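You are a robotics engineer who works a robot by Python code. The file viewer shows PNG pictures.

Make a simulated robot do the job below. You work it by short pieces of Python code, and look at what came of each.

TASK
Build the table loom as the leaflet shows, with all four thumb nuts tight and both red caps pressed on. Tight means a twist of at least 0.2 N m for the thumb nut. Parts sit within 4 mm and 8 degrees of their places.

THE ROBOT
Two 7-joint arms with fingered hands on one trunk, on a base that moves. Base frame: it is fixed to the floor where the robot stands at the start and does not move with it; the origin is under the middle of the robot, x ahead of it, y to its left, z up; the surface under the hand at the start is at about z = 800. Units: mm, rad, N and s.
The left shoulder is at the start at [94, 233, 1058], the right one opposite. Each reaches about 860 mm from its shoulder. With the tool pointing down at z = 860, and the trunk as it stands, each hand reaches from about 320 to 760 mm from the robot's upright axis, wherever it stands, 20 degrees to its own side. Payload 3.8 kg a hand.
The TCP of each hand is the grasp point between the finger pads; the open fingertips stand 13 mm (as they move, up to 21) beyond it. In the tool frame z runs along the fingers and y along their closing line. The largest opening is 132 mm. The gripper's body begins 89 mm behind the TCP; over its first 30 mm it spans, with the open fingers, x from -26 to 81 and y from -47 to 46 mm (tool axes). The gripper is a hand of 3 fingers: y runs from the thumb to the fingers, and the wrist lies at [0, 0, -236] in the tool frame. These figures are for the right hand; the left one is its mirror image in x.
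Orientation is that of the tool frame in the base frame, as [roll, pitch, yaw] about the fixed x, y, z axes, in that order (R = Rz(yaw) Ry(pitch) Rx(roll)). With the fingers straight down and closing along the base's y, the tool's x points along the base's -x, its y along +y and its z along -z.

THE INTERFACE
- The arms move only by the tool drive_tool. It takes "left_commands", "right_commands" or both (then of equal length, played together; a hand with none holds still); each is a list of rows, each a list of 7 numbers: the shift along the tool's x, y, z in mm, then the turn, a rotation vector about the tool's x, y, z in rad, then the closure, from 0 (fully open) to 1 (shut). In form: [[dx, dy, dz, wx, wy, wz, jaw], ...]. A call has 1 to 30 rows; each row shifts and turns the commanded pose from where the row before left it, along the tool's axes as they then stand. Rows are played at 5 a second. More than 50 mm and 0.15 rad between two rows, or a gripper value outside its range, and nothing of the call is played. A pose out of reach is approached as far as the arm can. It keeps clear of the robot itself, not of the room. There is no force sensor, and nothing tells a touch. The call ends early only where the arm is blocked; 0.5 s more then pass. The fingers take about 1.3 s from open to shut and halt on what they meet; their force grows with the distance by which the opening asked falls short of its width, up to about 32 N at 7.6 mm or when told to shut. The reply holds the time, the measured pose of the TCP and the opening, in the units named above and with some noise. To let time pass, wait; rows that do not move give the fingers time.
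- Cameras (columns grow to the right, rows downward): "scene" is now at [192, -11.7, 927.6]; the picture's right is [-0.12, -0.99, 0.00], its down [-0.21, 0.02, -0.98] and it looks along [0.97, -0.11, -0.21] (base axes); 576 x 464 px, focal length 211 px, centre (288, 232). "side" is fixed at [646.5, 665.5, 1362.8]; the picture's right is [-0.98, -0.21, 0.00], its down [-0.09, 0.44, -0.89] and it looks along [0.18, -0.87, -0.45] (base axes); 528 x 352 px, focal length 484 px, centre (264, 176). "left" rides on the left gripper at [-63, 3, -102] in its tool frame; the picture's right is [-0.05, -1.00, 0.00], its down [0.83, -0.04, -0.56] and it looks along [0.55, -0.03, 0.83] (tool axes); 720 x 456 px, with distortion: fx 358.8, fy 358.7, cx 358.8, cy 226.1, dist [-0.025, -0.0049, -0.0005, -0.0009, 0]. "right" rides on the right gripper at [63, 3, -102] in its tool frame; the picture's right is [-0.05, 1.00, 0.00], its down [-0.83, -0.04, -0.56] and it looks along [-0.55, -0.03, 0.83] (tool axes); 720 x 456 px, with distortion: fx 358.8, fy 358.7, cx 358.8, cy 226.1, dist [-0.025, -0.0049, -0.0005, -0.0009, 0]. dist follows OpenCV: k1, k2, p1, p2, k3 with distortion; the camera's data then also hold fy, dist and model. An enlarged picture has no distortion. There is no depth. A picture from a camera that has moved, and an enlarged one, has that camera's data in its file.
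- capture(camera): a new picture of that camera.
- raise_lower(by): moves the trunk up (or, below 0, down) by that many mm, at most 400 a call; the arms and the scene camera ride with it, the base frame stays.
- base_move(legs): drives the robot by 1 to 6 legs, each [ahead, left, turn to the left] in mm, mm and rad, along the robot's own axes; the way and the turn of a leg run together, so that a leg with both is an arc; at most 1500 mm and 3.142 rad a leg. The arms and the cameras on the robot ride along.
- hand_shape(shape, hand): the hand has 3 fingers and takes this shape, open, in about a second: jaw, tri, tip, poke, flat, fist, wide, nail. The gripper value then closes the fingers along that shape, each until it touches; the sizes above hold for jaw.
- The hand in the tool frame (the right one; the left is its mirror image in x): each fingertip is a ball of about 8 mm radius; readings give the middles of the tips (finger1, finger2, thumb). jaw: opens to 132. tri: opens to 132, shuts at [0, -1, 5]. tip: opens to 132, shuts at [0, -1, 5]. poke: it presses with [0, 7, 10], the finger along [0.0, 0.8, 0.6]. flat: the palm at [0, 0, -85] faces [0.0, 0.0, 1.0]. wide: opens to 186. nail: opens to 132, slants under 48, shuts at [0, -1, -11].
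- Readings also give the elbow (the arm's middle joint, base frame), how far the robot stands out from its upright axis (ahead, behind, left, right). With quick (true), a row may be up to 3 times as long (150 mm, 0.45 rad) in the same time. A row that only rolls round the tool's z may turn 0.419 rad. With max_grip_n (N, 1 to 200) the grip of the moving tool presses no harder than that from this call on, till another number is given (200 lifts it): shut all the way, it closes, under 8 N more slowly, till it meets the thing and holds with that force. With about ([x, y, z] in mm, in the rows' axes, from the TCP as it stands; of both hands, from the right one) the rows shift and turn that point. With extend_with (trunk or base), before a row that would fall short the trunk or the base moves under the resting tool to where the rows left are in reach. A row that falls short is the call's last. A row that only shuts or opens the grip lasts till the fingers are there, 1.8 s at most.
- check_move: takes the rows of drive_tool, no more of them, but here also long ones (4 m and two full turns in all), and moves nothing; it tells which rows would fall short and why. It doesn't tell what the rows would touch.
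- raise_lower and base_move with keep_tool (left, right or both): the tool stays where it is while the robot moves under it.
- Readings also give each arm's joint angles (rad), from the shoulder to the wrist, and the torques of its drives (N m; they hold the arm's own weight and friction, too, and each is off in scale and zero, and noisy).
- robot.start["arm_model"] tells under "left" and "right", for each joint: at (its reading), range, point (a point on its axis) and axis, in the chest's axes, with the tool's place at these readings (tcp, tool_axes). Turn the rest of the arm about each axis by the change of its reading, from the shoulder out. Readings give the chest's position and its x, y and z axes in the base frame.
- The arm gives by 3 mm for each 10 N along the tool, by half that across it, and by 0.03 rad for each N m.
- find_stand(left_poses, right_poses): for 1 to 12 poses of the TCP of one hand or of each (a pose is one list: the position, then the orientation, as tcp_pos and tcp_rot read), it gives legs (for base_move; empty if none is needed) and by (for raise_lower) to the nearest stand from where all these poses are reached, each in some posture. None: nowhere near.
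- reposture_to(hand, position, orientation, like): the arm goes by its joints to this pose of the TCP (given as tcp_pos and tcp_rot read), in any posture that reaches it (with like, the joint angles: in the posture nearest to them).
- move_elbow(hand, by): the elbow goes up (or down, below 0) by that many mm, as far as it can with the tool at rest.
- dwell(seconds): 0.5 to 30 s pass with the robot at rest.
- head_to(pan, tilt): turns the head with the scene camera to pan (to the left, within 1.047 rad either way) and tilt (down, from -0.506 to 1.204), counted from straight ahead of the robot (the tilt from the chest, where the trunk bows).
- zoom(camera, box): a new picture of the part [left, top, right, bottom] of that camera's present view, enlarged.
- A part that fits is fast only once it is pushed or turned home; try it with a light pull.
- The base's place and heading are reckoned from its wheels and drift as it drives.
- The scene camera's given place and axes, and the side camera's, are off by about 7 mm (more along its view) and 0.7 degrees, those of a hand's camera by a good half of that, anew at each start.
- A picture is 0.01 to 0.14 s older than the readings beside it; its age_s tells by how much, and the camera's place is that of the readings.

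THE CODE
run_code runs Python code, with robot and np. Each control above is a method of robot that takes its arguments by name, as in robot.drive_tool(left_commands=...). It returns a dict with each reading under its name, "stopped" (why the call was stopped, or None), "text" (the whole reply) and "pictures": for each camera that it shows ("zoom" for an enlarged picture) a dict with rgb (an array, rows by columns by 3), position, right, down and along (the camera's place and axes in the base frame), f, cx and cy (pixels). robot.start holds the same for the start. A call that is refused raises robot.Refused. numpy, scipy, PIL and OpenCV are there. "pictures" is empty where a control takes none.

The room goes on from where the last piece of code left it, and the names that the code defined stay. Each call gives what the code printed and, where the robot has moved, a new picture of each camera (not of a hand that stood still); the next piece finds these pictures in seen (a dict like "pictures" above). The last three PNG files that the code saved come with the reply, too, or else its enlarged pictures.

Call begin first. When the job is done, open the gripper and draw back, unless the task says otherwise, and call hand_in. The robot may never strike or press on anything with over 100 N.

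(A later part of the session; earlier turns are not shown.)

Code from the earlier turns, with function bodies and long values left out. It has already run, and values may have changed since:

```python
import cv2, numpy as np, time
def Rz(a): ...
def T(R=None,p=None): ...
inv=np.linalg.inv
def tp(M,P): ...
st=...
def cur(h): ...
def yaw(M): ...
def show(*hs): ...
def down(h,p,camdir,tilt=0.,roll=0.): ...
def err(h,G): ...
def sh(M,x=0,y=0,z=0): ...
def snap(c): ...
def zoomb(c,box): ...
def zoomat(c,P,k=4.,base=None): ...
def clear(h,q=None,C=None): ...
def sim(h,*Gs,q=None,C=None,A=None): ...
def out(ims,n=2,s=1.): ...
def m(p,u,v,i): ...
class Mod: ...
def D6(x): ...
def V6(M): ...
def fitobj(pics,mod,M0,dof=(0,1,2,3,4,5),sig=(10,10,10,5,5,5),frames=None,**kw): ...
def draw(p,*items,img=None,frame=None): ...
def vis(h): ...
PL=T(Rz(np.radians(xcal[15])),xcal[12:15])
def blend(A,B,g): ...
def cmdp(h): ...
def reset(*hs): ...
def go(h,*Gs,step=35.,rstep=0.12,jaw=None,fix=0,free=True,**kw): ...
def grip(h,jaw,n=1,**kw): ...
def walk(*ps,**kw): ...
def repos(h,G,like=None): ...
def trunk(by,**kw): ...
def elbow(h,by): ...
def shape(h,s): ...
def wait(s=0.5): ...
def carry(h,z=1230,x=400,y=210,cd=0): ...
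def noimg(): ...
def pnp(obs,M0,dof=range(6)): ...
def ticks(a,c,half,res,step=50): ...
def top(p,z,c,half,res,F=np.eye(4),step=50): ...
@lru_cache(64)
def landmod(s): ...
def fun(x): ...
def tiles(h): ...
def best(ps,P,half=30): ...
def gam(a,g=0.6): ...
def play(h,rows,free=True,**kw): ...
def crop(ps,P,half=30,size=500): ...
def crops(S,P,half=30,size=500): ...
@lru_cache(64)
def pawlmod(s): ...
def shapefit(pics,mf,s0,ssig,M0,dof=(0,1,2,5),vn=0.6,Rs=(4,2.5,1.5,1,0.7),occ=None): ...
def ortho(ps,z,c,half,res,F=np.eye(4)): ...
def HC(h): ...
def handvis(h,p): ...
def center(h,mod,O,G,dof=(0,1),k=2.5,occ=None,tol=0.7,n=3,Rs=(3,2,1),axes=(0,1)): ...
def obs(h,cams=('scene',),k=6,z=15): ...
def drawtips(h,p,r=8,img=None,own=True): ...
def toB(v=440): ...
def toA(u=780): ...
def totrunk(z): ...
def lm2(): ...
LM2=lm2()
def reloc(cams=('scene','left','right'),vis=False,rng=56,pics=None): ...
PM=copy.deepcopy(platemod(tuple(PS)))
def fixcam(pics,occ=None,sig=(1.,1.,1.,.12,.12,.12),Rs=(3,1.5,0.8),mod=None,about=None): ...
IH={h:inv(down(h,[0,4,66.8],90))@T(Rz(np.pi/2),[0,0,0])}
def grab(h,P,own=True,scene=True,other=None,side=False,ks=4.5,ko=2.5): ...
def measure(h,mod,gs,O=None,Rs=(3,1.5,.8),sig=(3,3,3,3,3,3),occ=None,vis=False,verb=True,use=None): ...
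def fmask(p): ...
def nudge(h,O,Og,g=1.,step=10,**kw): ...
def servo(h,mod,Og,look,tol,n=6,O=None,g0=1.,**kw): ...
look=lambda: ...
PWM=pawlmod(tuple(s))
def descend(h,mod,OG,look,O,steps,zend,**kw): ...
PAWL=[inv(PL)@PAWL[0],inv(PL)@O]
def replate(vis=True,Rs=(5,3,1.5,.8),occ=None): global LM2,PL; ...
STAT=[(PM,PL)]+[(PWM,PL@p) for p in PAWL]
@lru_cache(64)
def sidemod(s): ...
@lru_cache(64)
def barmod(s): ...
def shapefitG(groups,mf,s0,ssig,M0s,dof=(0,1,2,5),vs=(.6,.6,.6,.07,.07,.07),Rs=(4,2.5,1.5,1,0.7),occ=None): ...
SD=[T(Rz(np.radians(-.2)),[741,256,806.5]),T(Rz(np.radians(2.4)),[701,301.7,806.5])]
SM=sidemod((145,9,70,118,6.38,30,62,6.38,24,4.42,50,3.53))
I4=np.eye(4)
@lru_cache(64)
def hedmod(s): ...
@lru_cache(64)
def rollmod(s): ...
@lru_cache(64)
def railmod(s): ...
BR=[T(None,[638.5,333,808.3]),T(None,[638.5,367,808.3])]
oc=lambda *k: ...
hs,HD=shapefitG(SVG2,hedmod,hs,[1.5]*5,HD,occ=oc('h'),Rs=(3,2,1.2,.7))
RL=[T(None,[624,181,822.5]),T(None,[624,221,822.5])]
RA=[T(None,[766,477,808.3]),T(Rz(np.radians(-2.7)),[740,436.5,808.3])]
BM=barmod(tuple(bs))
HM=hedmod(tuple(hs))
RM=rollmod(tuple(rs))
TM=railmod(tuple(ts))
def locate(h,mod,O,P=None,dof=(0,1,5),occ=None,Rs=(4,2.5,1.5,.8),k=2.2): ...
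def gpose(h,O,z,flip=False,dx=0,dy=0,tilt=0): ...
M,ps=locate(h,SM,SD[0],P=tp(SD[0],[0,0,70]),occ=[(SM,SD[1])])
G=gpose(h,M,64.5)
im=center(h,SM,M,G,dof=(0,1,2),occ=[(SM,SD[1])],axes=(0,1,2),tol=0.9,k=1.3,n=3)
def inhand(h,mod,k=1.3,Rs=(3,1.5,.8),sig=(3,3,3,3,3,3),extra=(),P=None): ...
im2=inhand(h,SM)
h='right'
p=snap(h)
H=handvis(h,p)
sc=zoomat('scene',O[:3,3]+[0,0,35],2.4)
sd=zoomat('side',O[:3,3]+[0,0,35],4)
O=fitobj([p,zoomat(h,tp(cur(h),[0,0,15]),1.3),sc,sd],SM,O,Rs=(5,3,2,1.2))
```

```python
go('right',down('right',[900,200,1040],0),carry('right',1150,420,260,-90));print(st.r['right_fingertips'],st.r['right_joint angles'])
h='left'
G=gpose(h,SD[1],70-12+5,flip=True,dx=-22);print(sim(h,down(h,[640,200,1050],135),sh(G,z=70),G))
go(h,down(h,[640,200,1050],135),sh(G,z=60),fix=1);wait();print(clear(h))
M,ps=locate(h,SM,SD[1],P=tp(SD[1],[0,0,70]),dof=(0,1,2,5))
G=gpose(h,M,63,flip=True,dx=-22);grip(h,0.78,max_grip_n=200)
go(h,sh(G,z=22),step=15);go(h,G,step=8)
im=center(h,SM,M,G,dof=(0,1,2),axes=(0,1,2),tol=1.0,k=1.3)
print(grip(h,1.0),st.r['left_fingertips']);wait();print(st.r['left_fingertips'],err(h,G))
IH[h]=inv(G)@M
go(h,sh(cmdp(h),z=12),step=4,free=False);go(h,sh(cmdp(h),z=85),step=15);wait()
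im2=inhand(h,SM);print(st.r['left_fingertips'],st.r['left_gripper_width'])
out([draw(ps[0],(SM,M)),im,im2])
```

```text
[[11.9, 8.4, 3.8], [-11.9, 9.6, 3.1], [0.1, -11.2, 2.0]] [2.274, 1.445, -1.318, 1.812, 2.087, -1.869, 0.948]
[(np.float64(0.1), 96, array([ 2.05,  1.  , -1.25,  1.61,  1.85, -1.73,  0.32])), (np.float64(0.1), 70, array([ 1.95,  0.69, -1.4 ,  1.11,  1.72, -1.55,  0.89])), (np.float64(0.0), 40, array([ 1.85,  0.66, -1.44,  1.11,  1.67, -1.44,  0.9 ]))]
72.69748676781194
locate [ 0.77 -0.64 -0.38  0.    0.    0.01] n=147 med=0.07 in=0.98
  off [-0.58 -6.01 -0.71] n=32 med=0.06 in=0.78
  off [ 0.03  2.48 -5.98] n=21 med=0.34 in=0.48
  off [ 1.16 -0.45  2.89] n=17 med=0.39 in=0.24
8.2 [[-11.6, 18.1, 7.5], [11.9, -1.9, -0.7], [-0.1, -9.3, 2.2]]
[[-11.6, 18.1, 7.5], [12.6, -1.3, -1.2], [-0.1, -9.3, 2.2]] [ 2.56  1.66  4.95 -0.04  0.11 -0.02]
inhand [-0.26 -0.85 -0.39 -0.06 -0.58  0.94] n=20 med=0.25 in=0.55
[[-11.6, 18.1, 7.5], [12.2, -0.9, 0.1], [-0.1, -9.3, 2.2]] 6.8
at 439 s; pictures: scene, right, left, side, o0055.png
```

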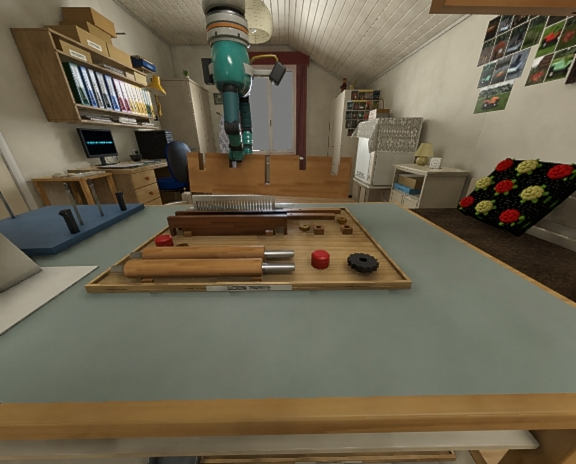

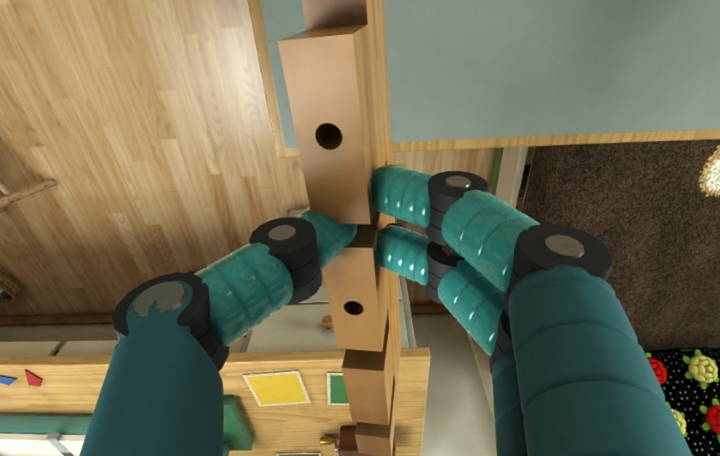

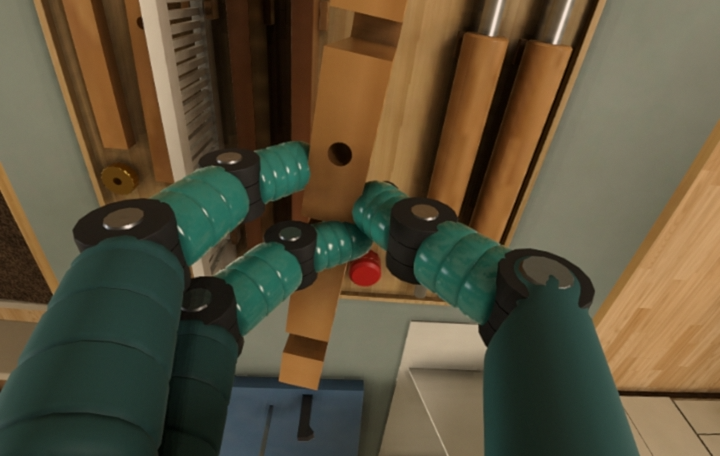

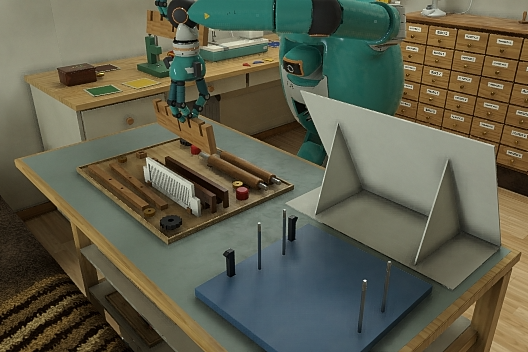

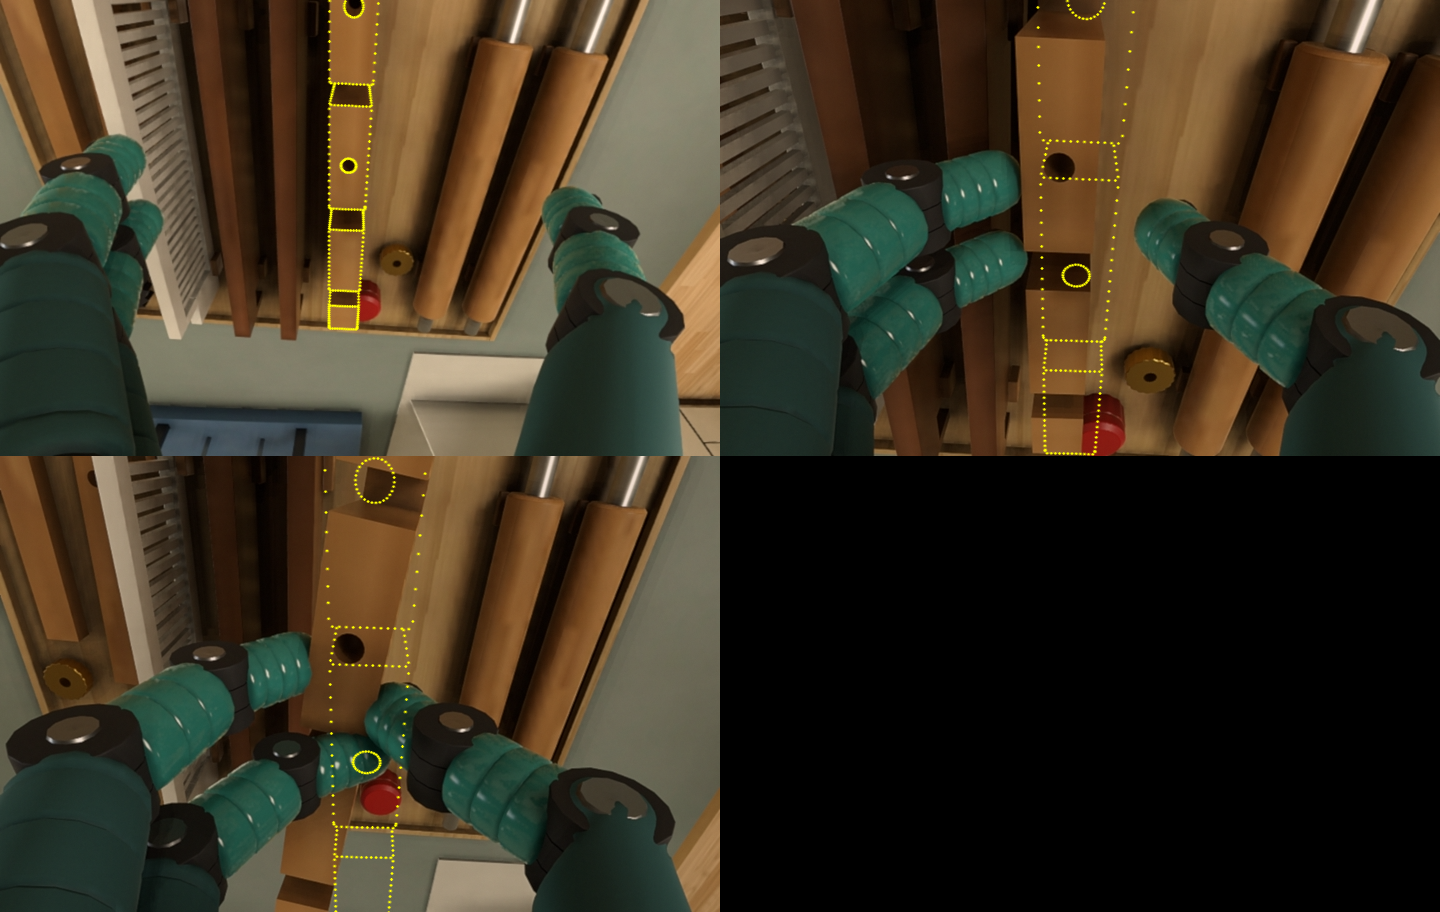

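```python
show();print(V6(G),V6(M))
items=[(BM,BR[0]),(BM,BR[1]),(HM,HD),(RM,RL[0]),(RM,RL[1]),(TM,RA[0]),(TM,RA[1]),(LM2,I4)]
pl=snap('left');sd=zoomb('side',[70,70,330,250]);sc=zoomb('scene',[130,100,400,310])
out([draw(pl,*items),draw(ps[0],*items),draw(sd,*items),draw(sc,*items,(SM,cur('left')@inv(G)@M))])
```

```text
robot [ 760. -304.] 89.9 chest z 1129.2 out [665.0, 280.0, 355.0, 540.0] t 438.8
left [680.3 301.9 974.4] x [-0.999 -0.047  0.001] z [-0.001 -0.001 -1.   ] w 6.8 q [ 2.04  0.68 -1.46  1.07  1.81 -1.57  0.86] elb [ 483.   77. 1207.]
right [1021.6  117.3 1148.8] x [-1.     0.     0.001] z [-0.001 -0.001 -1.   ] w 10.9 q [ 2.29  1.44 -1.35  1.81  2.09 -1.86  0.94] elb [1231.  -71. 1290.]
[ 679.811  299.304  870.848    4.263 -179.95    -0.   ] [701.786 300.346 807.848   0.      0.      2.714]
at 439 s; pictures: o0056.png
```

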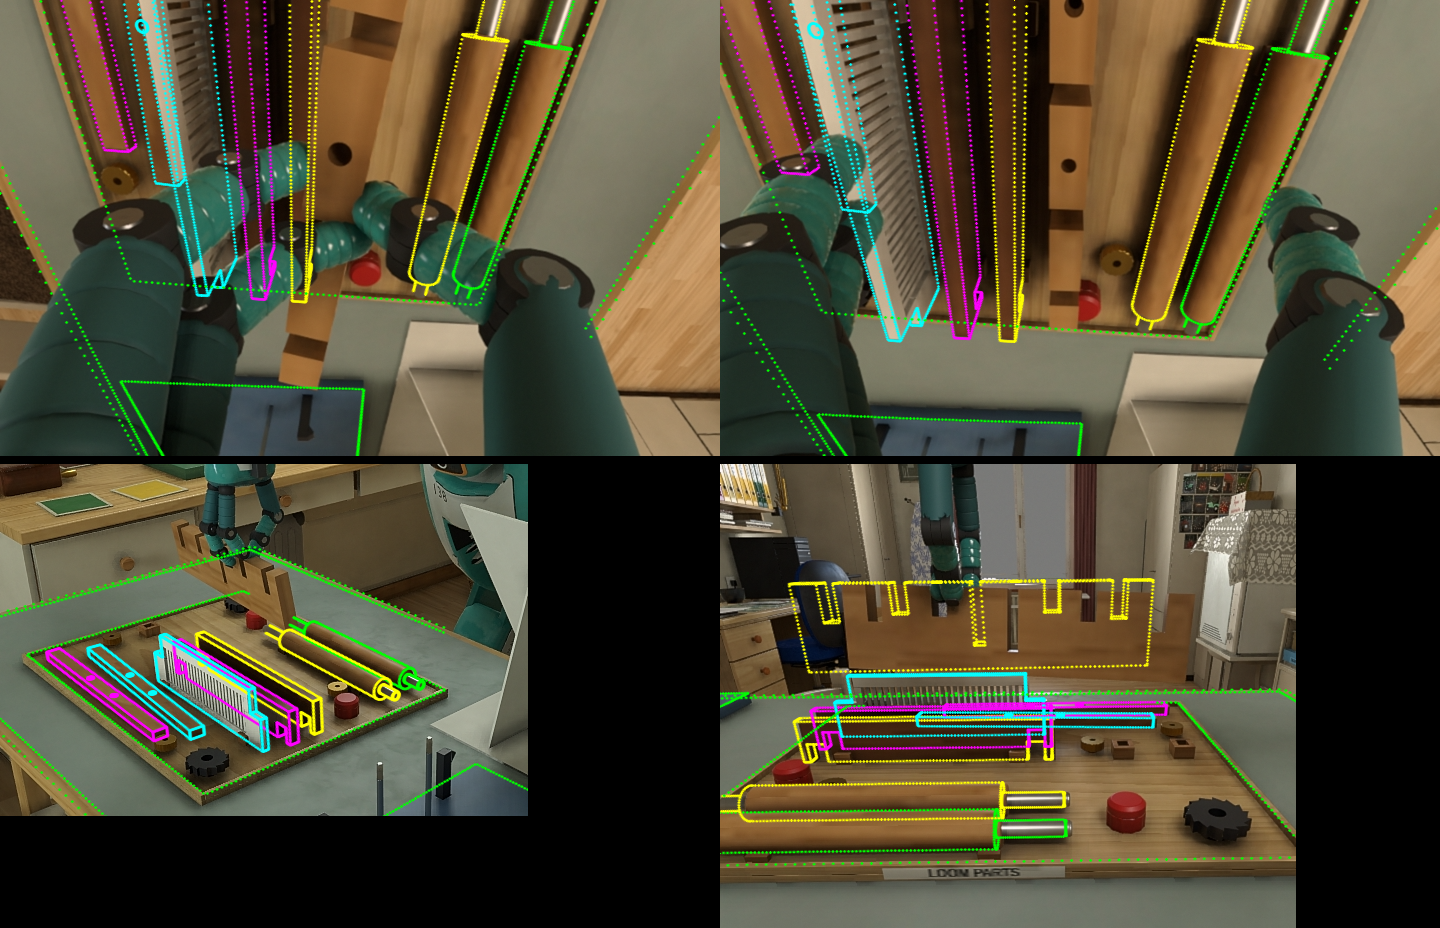

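```python
h='left'
p=pl;H=handvis(h,p)
O=pnp([(p,[-32,0,70],340,154),(p,[-145,9,70],279,381),(p,[-145,-9,70],318,387),(p,[-111.6,9,70],288,333),(p,[-111.6,-9,70],329,340),(p,[-4.42,9,70],324,48),(p,[-4.42,-9,70],393,61)],H@inv(G)@M@T(None,[29,0,0]))
O=fitobj([p,zoomat(h,tp(cur(h),[0,0,15]),1.3)],SM,O,Rs=(3,2,1.2))
sc=zoomat('scene',O[:3,3]+[0,0,35],2.4);sd=zoomat('side',O[:3,3]+[0,0,35],4)
O=fitobj([p,sc,sd],SM,O,Rs=(5,3,2));IH[h]=inv(H)@O;print(V6(O),st.sd)
out([draw(q,(SM,O)) for q in (p,sc,sd)],3)
```

```text
pnp rms px 0.66
fit n=128 med=0.059 in=0.94
fit n=410 med=0.222 in=0.57
[730.726 294.299 905.871  -7.073   2.18   -5.794] [0.059 0.09  0.038 0.099 0.021 0.023]
at 439 s; pictures: o0057.png
```

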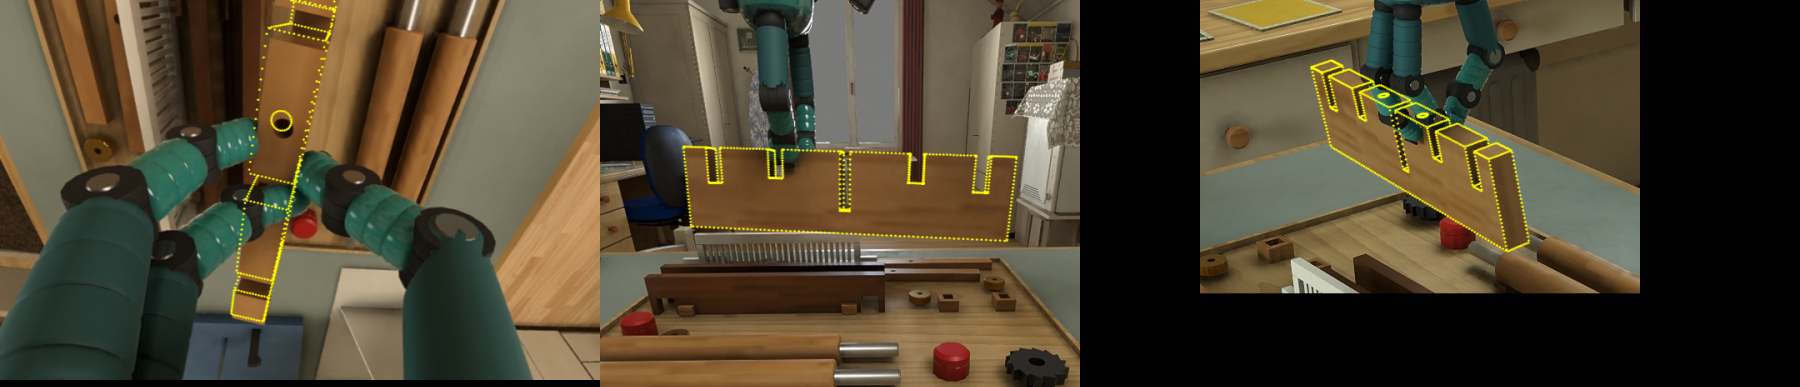

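```python
h='left'
Og=T(None,[745,283,808.4])
nudge(h,O,sh(Og,z=60));nudge(h,sh(Og,z=60),sh(Og,z=8));wait()
def look2(h,mod,Rs=(3,2,1.2),side=True):
    O=cur(h)@IH[h];p=snap(h);H=handvis(h,p);P=tp(O,[0,0,30])
    O=fitobj([p,zoomat(h,tp(cur(h),[0,0,15]),1.3)],mod,H@IH[h],Rs=Rs,sig=(2,2,2,2,2,2),verb=False);IH[h]=inv(H)@O;print('own',V6(O).round(2),'n=%d med=%.2f in=%.2f'%st.q);return O,p
O,p=look2(h,SM)
nudge(h,O,sh(Og,z=-0.5),step=3);wait();O,p=look2(h,SM);ims=[draw(p,(SM,O))]
for j in (0.95,0.9,0.86,0.82):
    grip(h,j);print(j,st.r['left_fingertips']);ims.append(snap(h))
out(ims+[zoomat('side',O[:3,3]+[0,0,35],4)],3)
```

```text
own [743.41 280.2  816.25  -0.61  -0.35  -1.88] n=174 med=0.10 in=0.84
own [744.01 281.14 806.74   0.16   0.39   0.5 ] n=174 med=0.11 in=0.83
0.95 [[-12.1, 20.1, 6.7], [12.3, 0.2, 1.7], [-0.4, -10.9, 3.0]]
0.9 [[-11.9, 22.7, 7.2], [12.1, 1.4, 1.7], [-0.6, -12.8, 2.7]]
0.86 [[-12.1, 25.6, 7.3], [13.0, 6.1, 1.7], [0.3, -16.4, 2.8]]
0.82 [[-11.0, 30.7, 6.4], [11.7, 20.2, 5.0], [-0.2, -20.2, 4.0]]
at 448 s; pictures: scene, left, side, o0058.png
```

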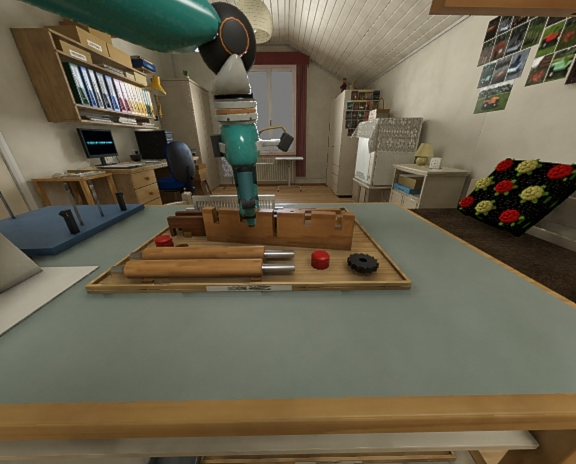

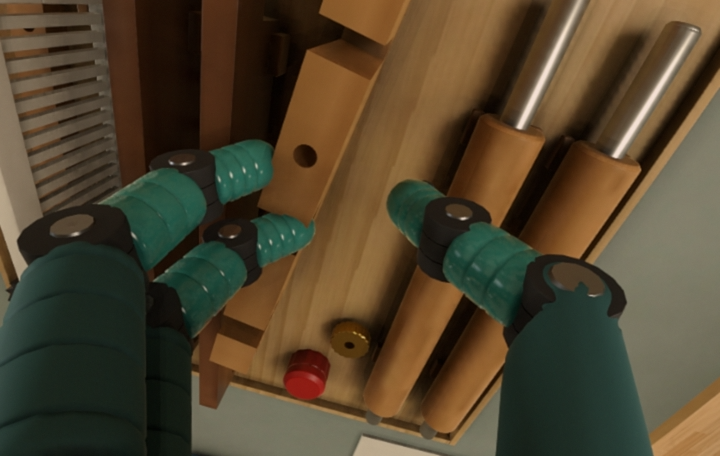

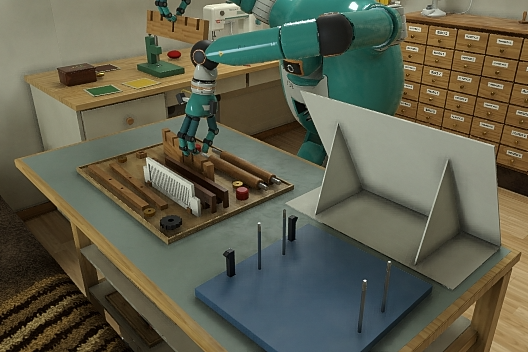

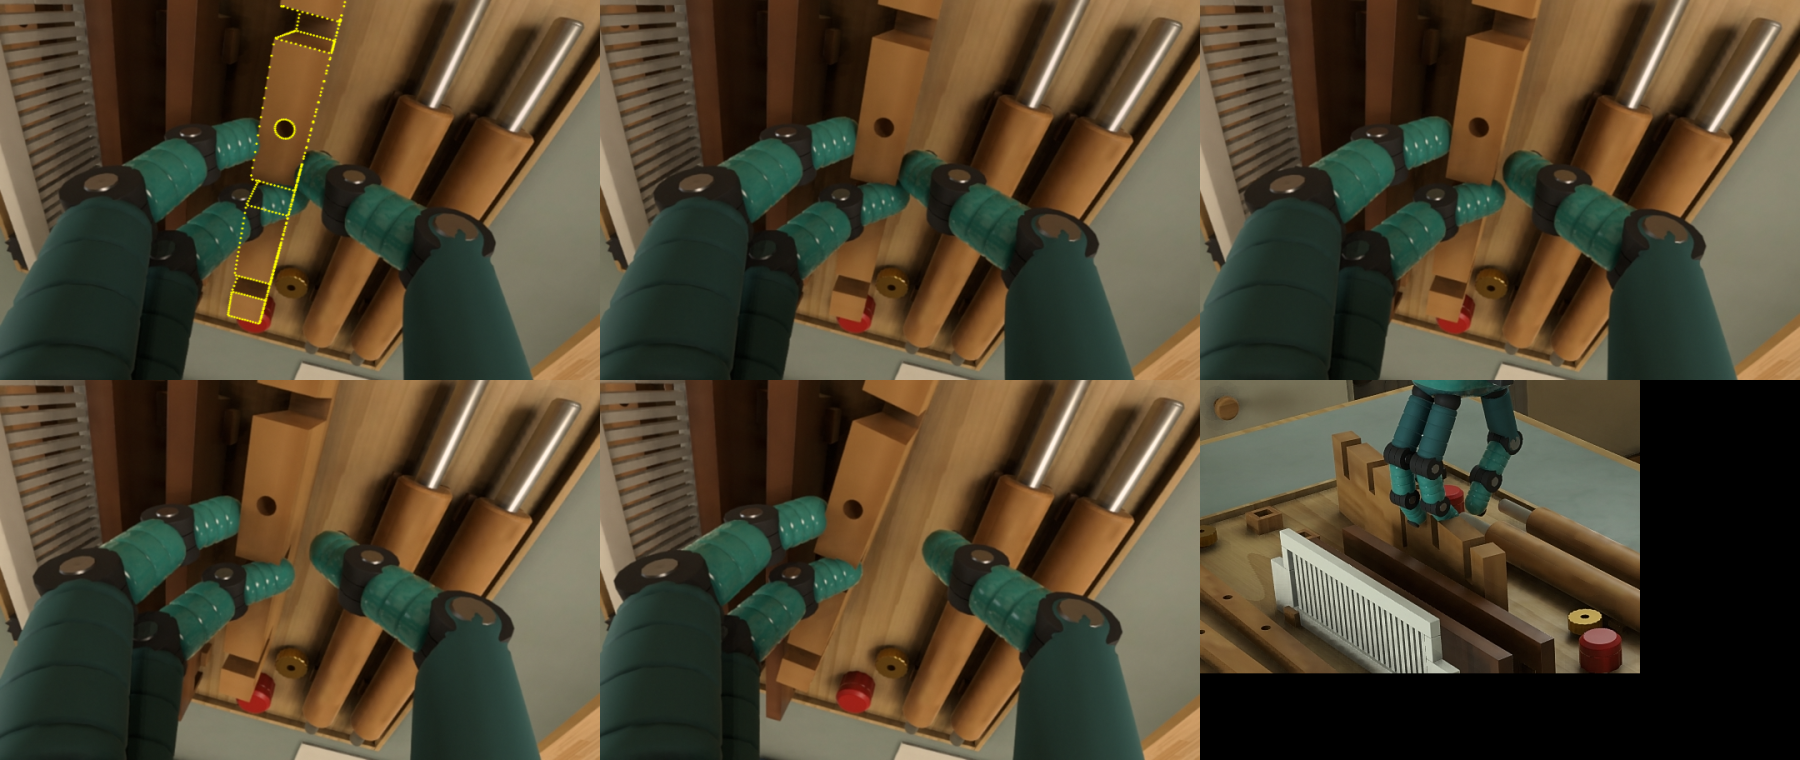

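```python
h='left'
for j in (0.86,0.9,0.95,1.0): grip(h,j)
wait();print(st.r['left_fingertips']);O,p=look2(h,SM,Rs=(6,4,2.5,1.2));ims=[draw(p,(SM,O))]
go(h,sh(cmdp(h),z=12),step=4,free=False);go(h,sh(cmdp(h),z=30),step=10);wait();O,p=look2(h,SM,Rs=(4,2.5,1.2));ims.append(draw(p,(SM,O)))
I0=IH[h].copy();j=1.0
play(h,[[15,0,0,0,0,0,j],[-15,0,0,0,0,0,j]]*2+[[0,0,-20,0,0,0,j],[0,0,20,0,0,0,j]]*2);wait(15)
O,p=look2(h,SM);ims.append(draw(p,(SM,O)));print(V6(inv(I0)@IH[h]),st.r['left_fingertips'],IH[h])
out(ims,3)
```

```text
[[-12.6, 19.6, 4.8], [11.5, 6.5, 3.9], [-0.7, -6.5, 1.9]]
own [743.49 280.87 808.41  -2.42  -0.01   2.95] n=134 med=0.75 in=0.32
own [742.25 282.52 848.52  -2.33   1.41   3.37] n=147 med=0.58 in=0.32
own [742.58 281.87 849.25  -3.49   1.24   3.54] n=137 med=0.43 in=0.40
[ 0.082 -0.985 -0.287 -1.109 -0.084  0.208] [[-11.3, 19.8, 6.1], [11.6, 4.7, 2.5], [-0.7, -6.5, 1.9]] [[ -0.991  -0.115  -0.075 -44.191]
 [ -0.128   0.974   0.187 -12.688]
 [  0.051   0.195  -0.979  70.058]
 [  0.      0.      0.      1.   ]]
at 471 s; pictures: scene, left, side, o0059.png
```

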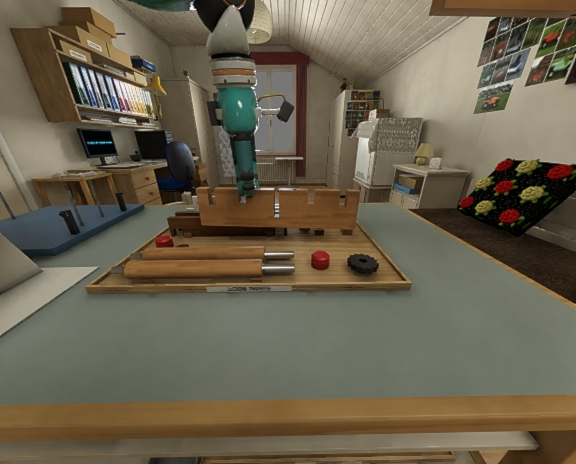

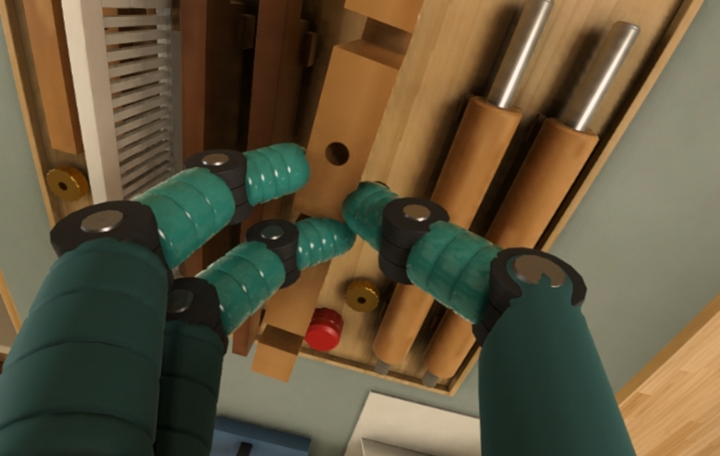

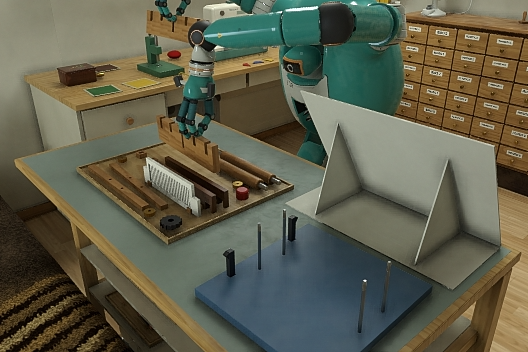

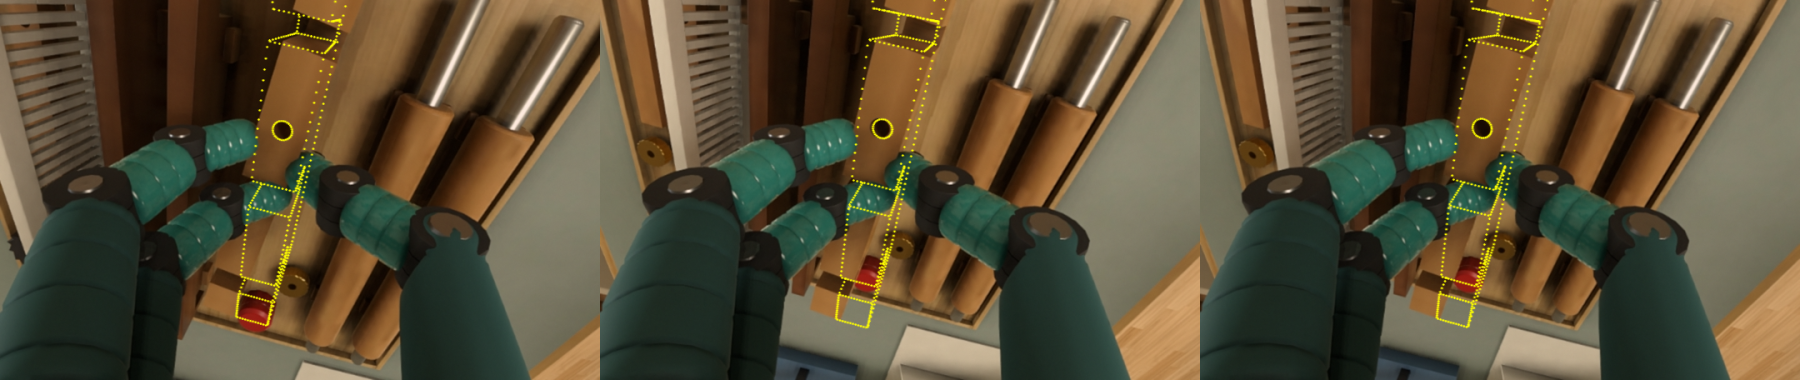

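```python
def multifit(pics,mod,O,piv,starts,Rs=(5,3,1.5),occ=None,sig=(5,5,5,5,5,5)):
    best=None
    for s in starts:
        O1=O@T(None,piv)@D6(np.array(s,float))@T(None,-np.array(piv,float));M=fitobj(pics,mod,O1,Rs=Rs,sig=sig,occ=occ,verb=False);sc=st.q[0]*st.q[2]
        if best is None or sc>best[0]: best=(sc,M,st.q)
    st.q=best[2];return best[1]
def yawstarts(ys=(-8,-4,0,4,8),ts=(0,)): return [[0,0,0,t,0,y] for y in ys for t in ts]
h='left';p=snap(h);H=handvis(h,p)
O=multifit([p],SM,H@IH[h],[-40,0,70],yawstarts(ts=(-5,0,5)));print(st.q,V6(O));IH[h]=inv(H)@O;print(IH[h])
a=draw(p,(SM,O))
go(h,sh(cmdp(h),z=60),step=15)
Ol=cur(h)@IH[h]
go(h,down(h,[640,200,1060],190),carry(h,1175,400,230,100));go('right',carry('right',1175,400,230,-90))
print(clear('left'),(cur('left')@IH['left'])[:3,3]);totrunk(1180);show()
out([a,snap('left')])
```

```text
(90, 0.12766292650488628, 0.9111111111111111) [742.707 280.984 849.461  -0.926   1.003  -4.476]
[[ -0.965  -0.255  -0.065 -44.169]
 [ -0.262   0.954   0.143 -13.548]
 [  0.025   0.155  -0.988  69.73 ]
 [  0.      0.      0.      1.   ]]
103.6656511942113 [ 577.302   88.572 1106.607]
robot [ 760. -304.] 89.9 chest z 1180.8 out [465.0, 280.0, 517.0, 511.0] t 476.3
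left [ 530.1   96.5 1222.9] x [-0.985 -0.172  0.002] z [-0.001 -0.008 -1.   ] w 11.4 q [ 1.89  1.24 -1.    1.7   2.02 -2.01  1.2 ] elb [ 317.  -64. 1320.]
right [ 990.    97.3 1222.3] x [-1.     0.001  0.005] z [-0.005 -0.011 -1.   ] w 11.1 q [ 1.9   1.22 -1.01  1.69  2.02 -2.01  1.03] elb [1202.  -65. 1322.]
at 476 s; pictures: scene, right, left, side, o0060.png
```

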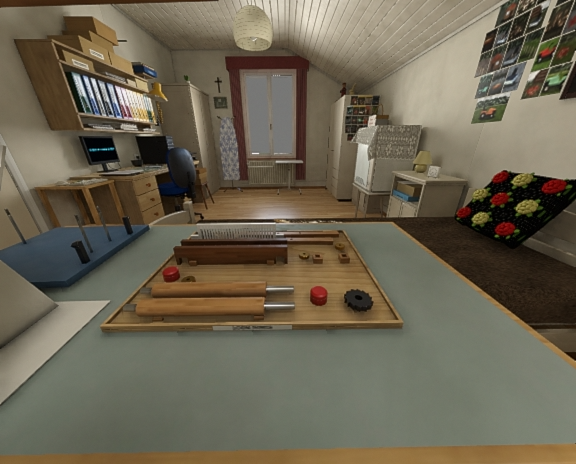

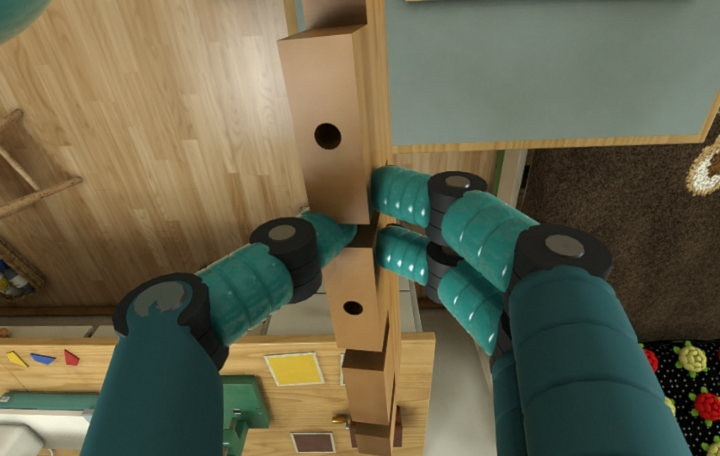

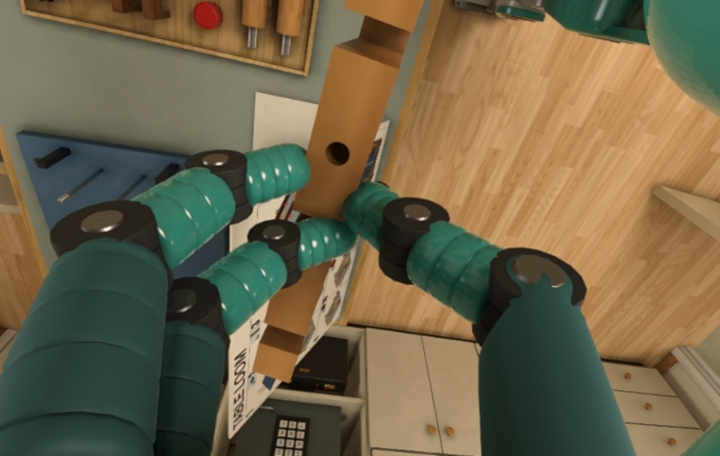

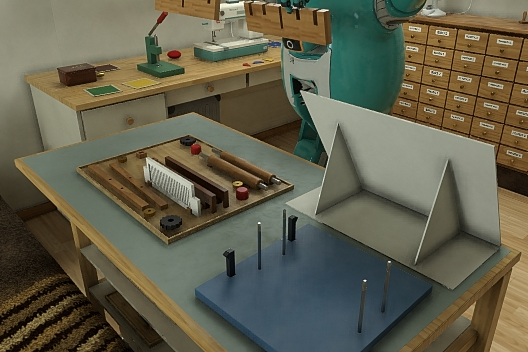

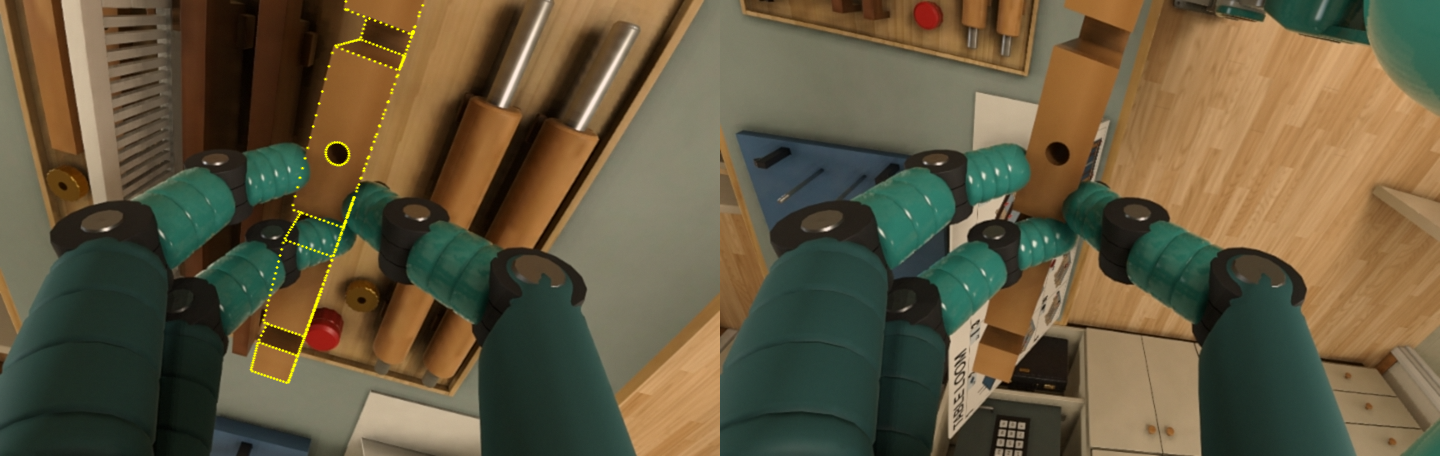

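```python
toB(400);walk((-310,400,0));reloc(rng=16);show()
for h in ('left','right'):
    p=snap(h);H=handvis(h,p);O=fitobj([p],SM,H@IH[h],Rs=(4,2.5,1.2));print(V6(inv(IH[h])@inv(H)@O));IH[h]=inv(H)@O
OGs={'left':PL@T(Rz(-np.pi/2),[110,0,0]),'right':PL@T(Rz(-np.pi/2),[-110,0,0])}
for h in OGs:
    G=OGs[h]@inv(IH[h]);print(h,G[:3,3],G[:3,0],G[:3,2],sim(h,sh(G,z=170),sh(G,z=100),G))
```

```text
reloc dx -19.0 dy -2.6 da 0.34 n=336 med=0.46 in=0.43 peak 1.62
robot [-417.  386.] 0.1 chest z 1180.4 out [462.0, 280.0, 518.0, 511.0] t 498.2
left [ -19.2  625.3 1225.4] x [-0.18   0.984 -0.   ] z [-0.001 -0.    -1.   ] w 10.5 q [ 1.9   1.25 -1.    1.7   2.02 -2.01  1.21] elb [-178.  839. 1325.]
right [ -15.3  164.9 1224.6] x [-0.007  1.     0.003] z [-0.004  0.003 -1.   ] w 11.0 q [ 1.9   1.22 -1.01  1.69  2.02 -2.01  1.03] elb [-173.  -50. 1324.]
reloc dx 0.6 dy 0.7 da -0.03 n=319 med=0.36 in=0.46 peak 1.39
robot [-316.  405.] 0.2 chest z 1180.2 out [461.0, 280.0, 517.0, 512.0] t 500.0
left [  86.   640.4 1225.8] x [-0.18   0.984  0.   ] z [ 0.001  0.    -1.   ] w 10.5 q [ 1.9   1.25 -1.    1.7   2.02 -2.01  1.21] elb [ -71.  853. 1322.]
right [  89.8  179.6 1224.7] x [-0.009  1.     0.003] z [-0.004  0.003 -1.   ] w 11.1 q [ 1.9   1.22 -1.01  1.69  2.02 -2.01  1.03] elb [ -64.  -32. 1322.]
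fit n=91 med=0.072 in=0.95
[ 0.33   1.546  0.618  0.706 -0.209  0.622]
fit n=133 med=0.066 in=0.94
[-1.854 -0.039 -0.879 -1.061  0.022  0.727]
left [270.288 453.821 886.973] [-0.291  0.955 -0.058] [ 0.144 -0.017 -0.989] [(np.float64(0.0), 203, array([ 1.8 ,  0.57, -1.24,  1.1 ,  1.57, -1.6 ,  1.21])), (np.float64(0.0), 183, array([ 1.69,  0.56, -1.28,  1.15,  1.51, -1.49,  1.24])), (np.float64(0.0), 182, array([ 1.56,  0.5 , -1.35,  1.12,  1.42, -1.34,  1.25]))]
right [ 66.237 395.225 880.986] [-0.003  1.    -0.004] [-0.173 -0.005 -0.985] [(np.float64(0.1), 90, array([ 1.79,  0.66, -1.21,  1.68,  1.92, -1.69,  1.42])), (np.float64(0.0), 80, array([ 1.68,  0.64, -1.28,  1.71,  1.8 , -1.59,  1.42])), (np.float64(0.0), 14, array([ 1.54,  0.58, -1.4 ,  1.68,  1.64, -1.45,  1.4 ]))]
at 500 s; pictures: scene, right, left, side
```

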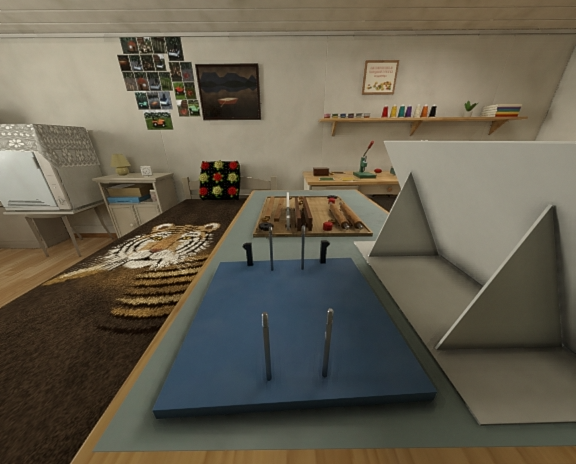

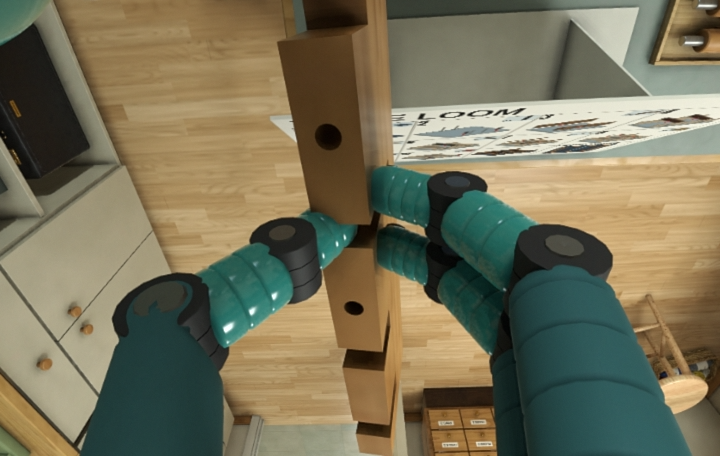

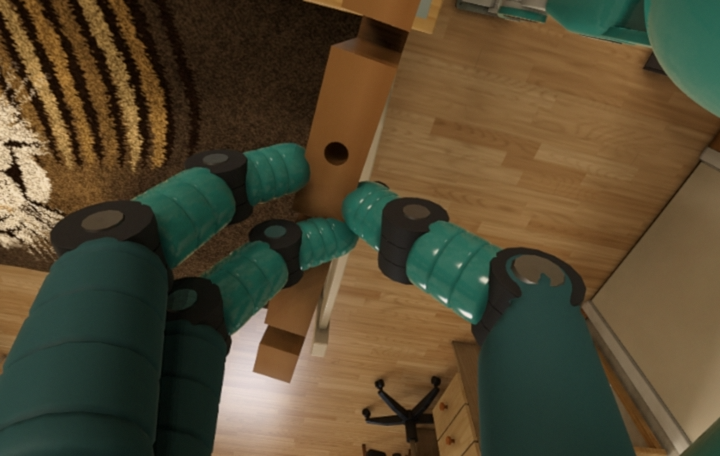

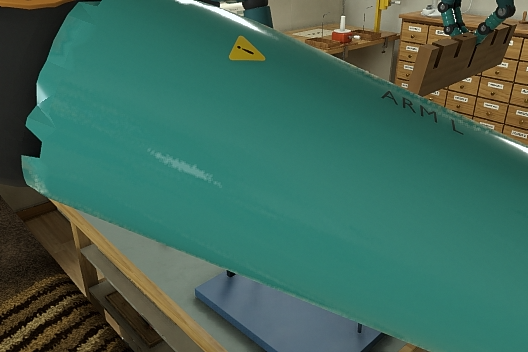

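```python
def merge(*items):
    m=Mod()
    for mod,O in items:
        R=O[:3,:3]
        m.segs+=[(tp(O,a),tp(O,b),n) for a,b,n in mod.segs];m.cyls+=[(tp(O,a),tp(O,b),r,n) for a,b,r,n in mod.cyls];m.circs+=[(tp(O,c),R@ax,r,n) for c,ax,r,n in mod.circs]
        m.ocyl+=[(tp(O,a),tp(O,b),r) for a,b,r in mod.ocyl]
        for lo,hi in mod.boxes:
            C=tp(O,np.array([[x,y,z] for x in (lo[0],hi[0]) for y in (lo[1],hi[1]) for z in (lo[2],hi[2])]));Cs=np.sort(C,0);m.box(Cs[3],Cs[4])
    return m
PM0=PM;PARTS={'plate':(PM0,I4),'pawl0':(PWM,PAWL[0]),'pawl1':(PWM,PAWL[1])}
def rebuild():
    global PM,STAT
    PM=merge(*PARTS.values());STAT=[(m,PL@o) for m,o in PARTS.values()]
rebuild()
h='left';OG=OGs[h];G=OG@inv(IH[h])
go(h,sh(G,z=200,y=60,x=-40),sh(G,z=150));go(h,sh(G,z=112),step=12);wait()
def grab(h,P,own=True,scene=True,other=None,side=False,ks=2.6,ko=1.3,kd=3):
    gs=[]
    if own: gs.append([snap(h),zoomat(h,P,ko)])
    if scene: s0=snap('scene');gs.append([zoomat('scene',tp(PL,[0,0,30]),1.6,s0),zoomat('scene',P,ks,s0)])
    if other: gs.append([snap(other),zoomat(other,P,2)])
    if side: s0=snap('side');gs.append([zoomat('side',tp(PL,[0,0,30]),2,s0),zoomat('side',P,kd,s0)])
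    return gs
look=lambda:grab(h,tp(cur(h)@IH[h],[0,0,20]),side=True)
gs=look();O=measure(h,SM,gs,vis=True);print(V6(inv(OG)@O),st.sd)
```

```text
cam left [-1.26  0.44 -0.34 -0.04 -0.07 -0.01] n=48 med=0.11 in=0.94
  cam scene [ 0.15 -0.09 -0.12 -0.03 -0.05 -0.02] n=687 med=0.19 in=0.61
  cam side [-0.02 -0.   -0.08  0.    0.   -0.01] n=469 med=0.10 in=0.83
fit n=394 med=0.099 in=0.81
[  1.628   1.026 110.671  -0.02   -0.125  -0.317] [0.048 0.116 0.044 0.105 0.025 0.047]
at 504 s; pictures: scene, left, side, o0061.png
```

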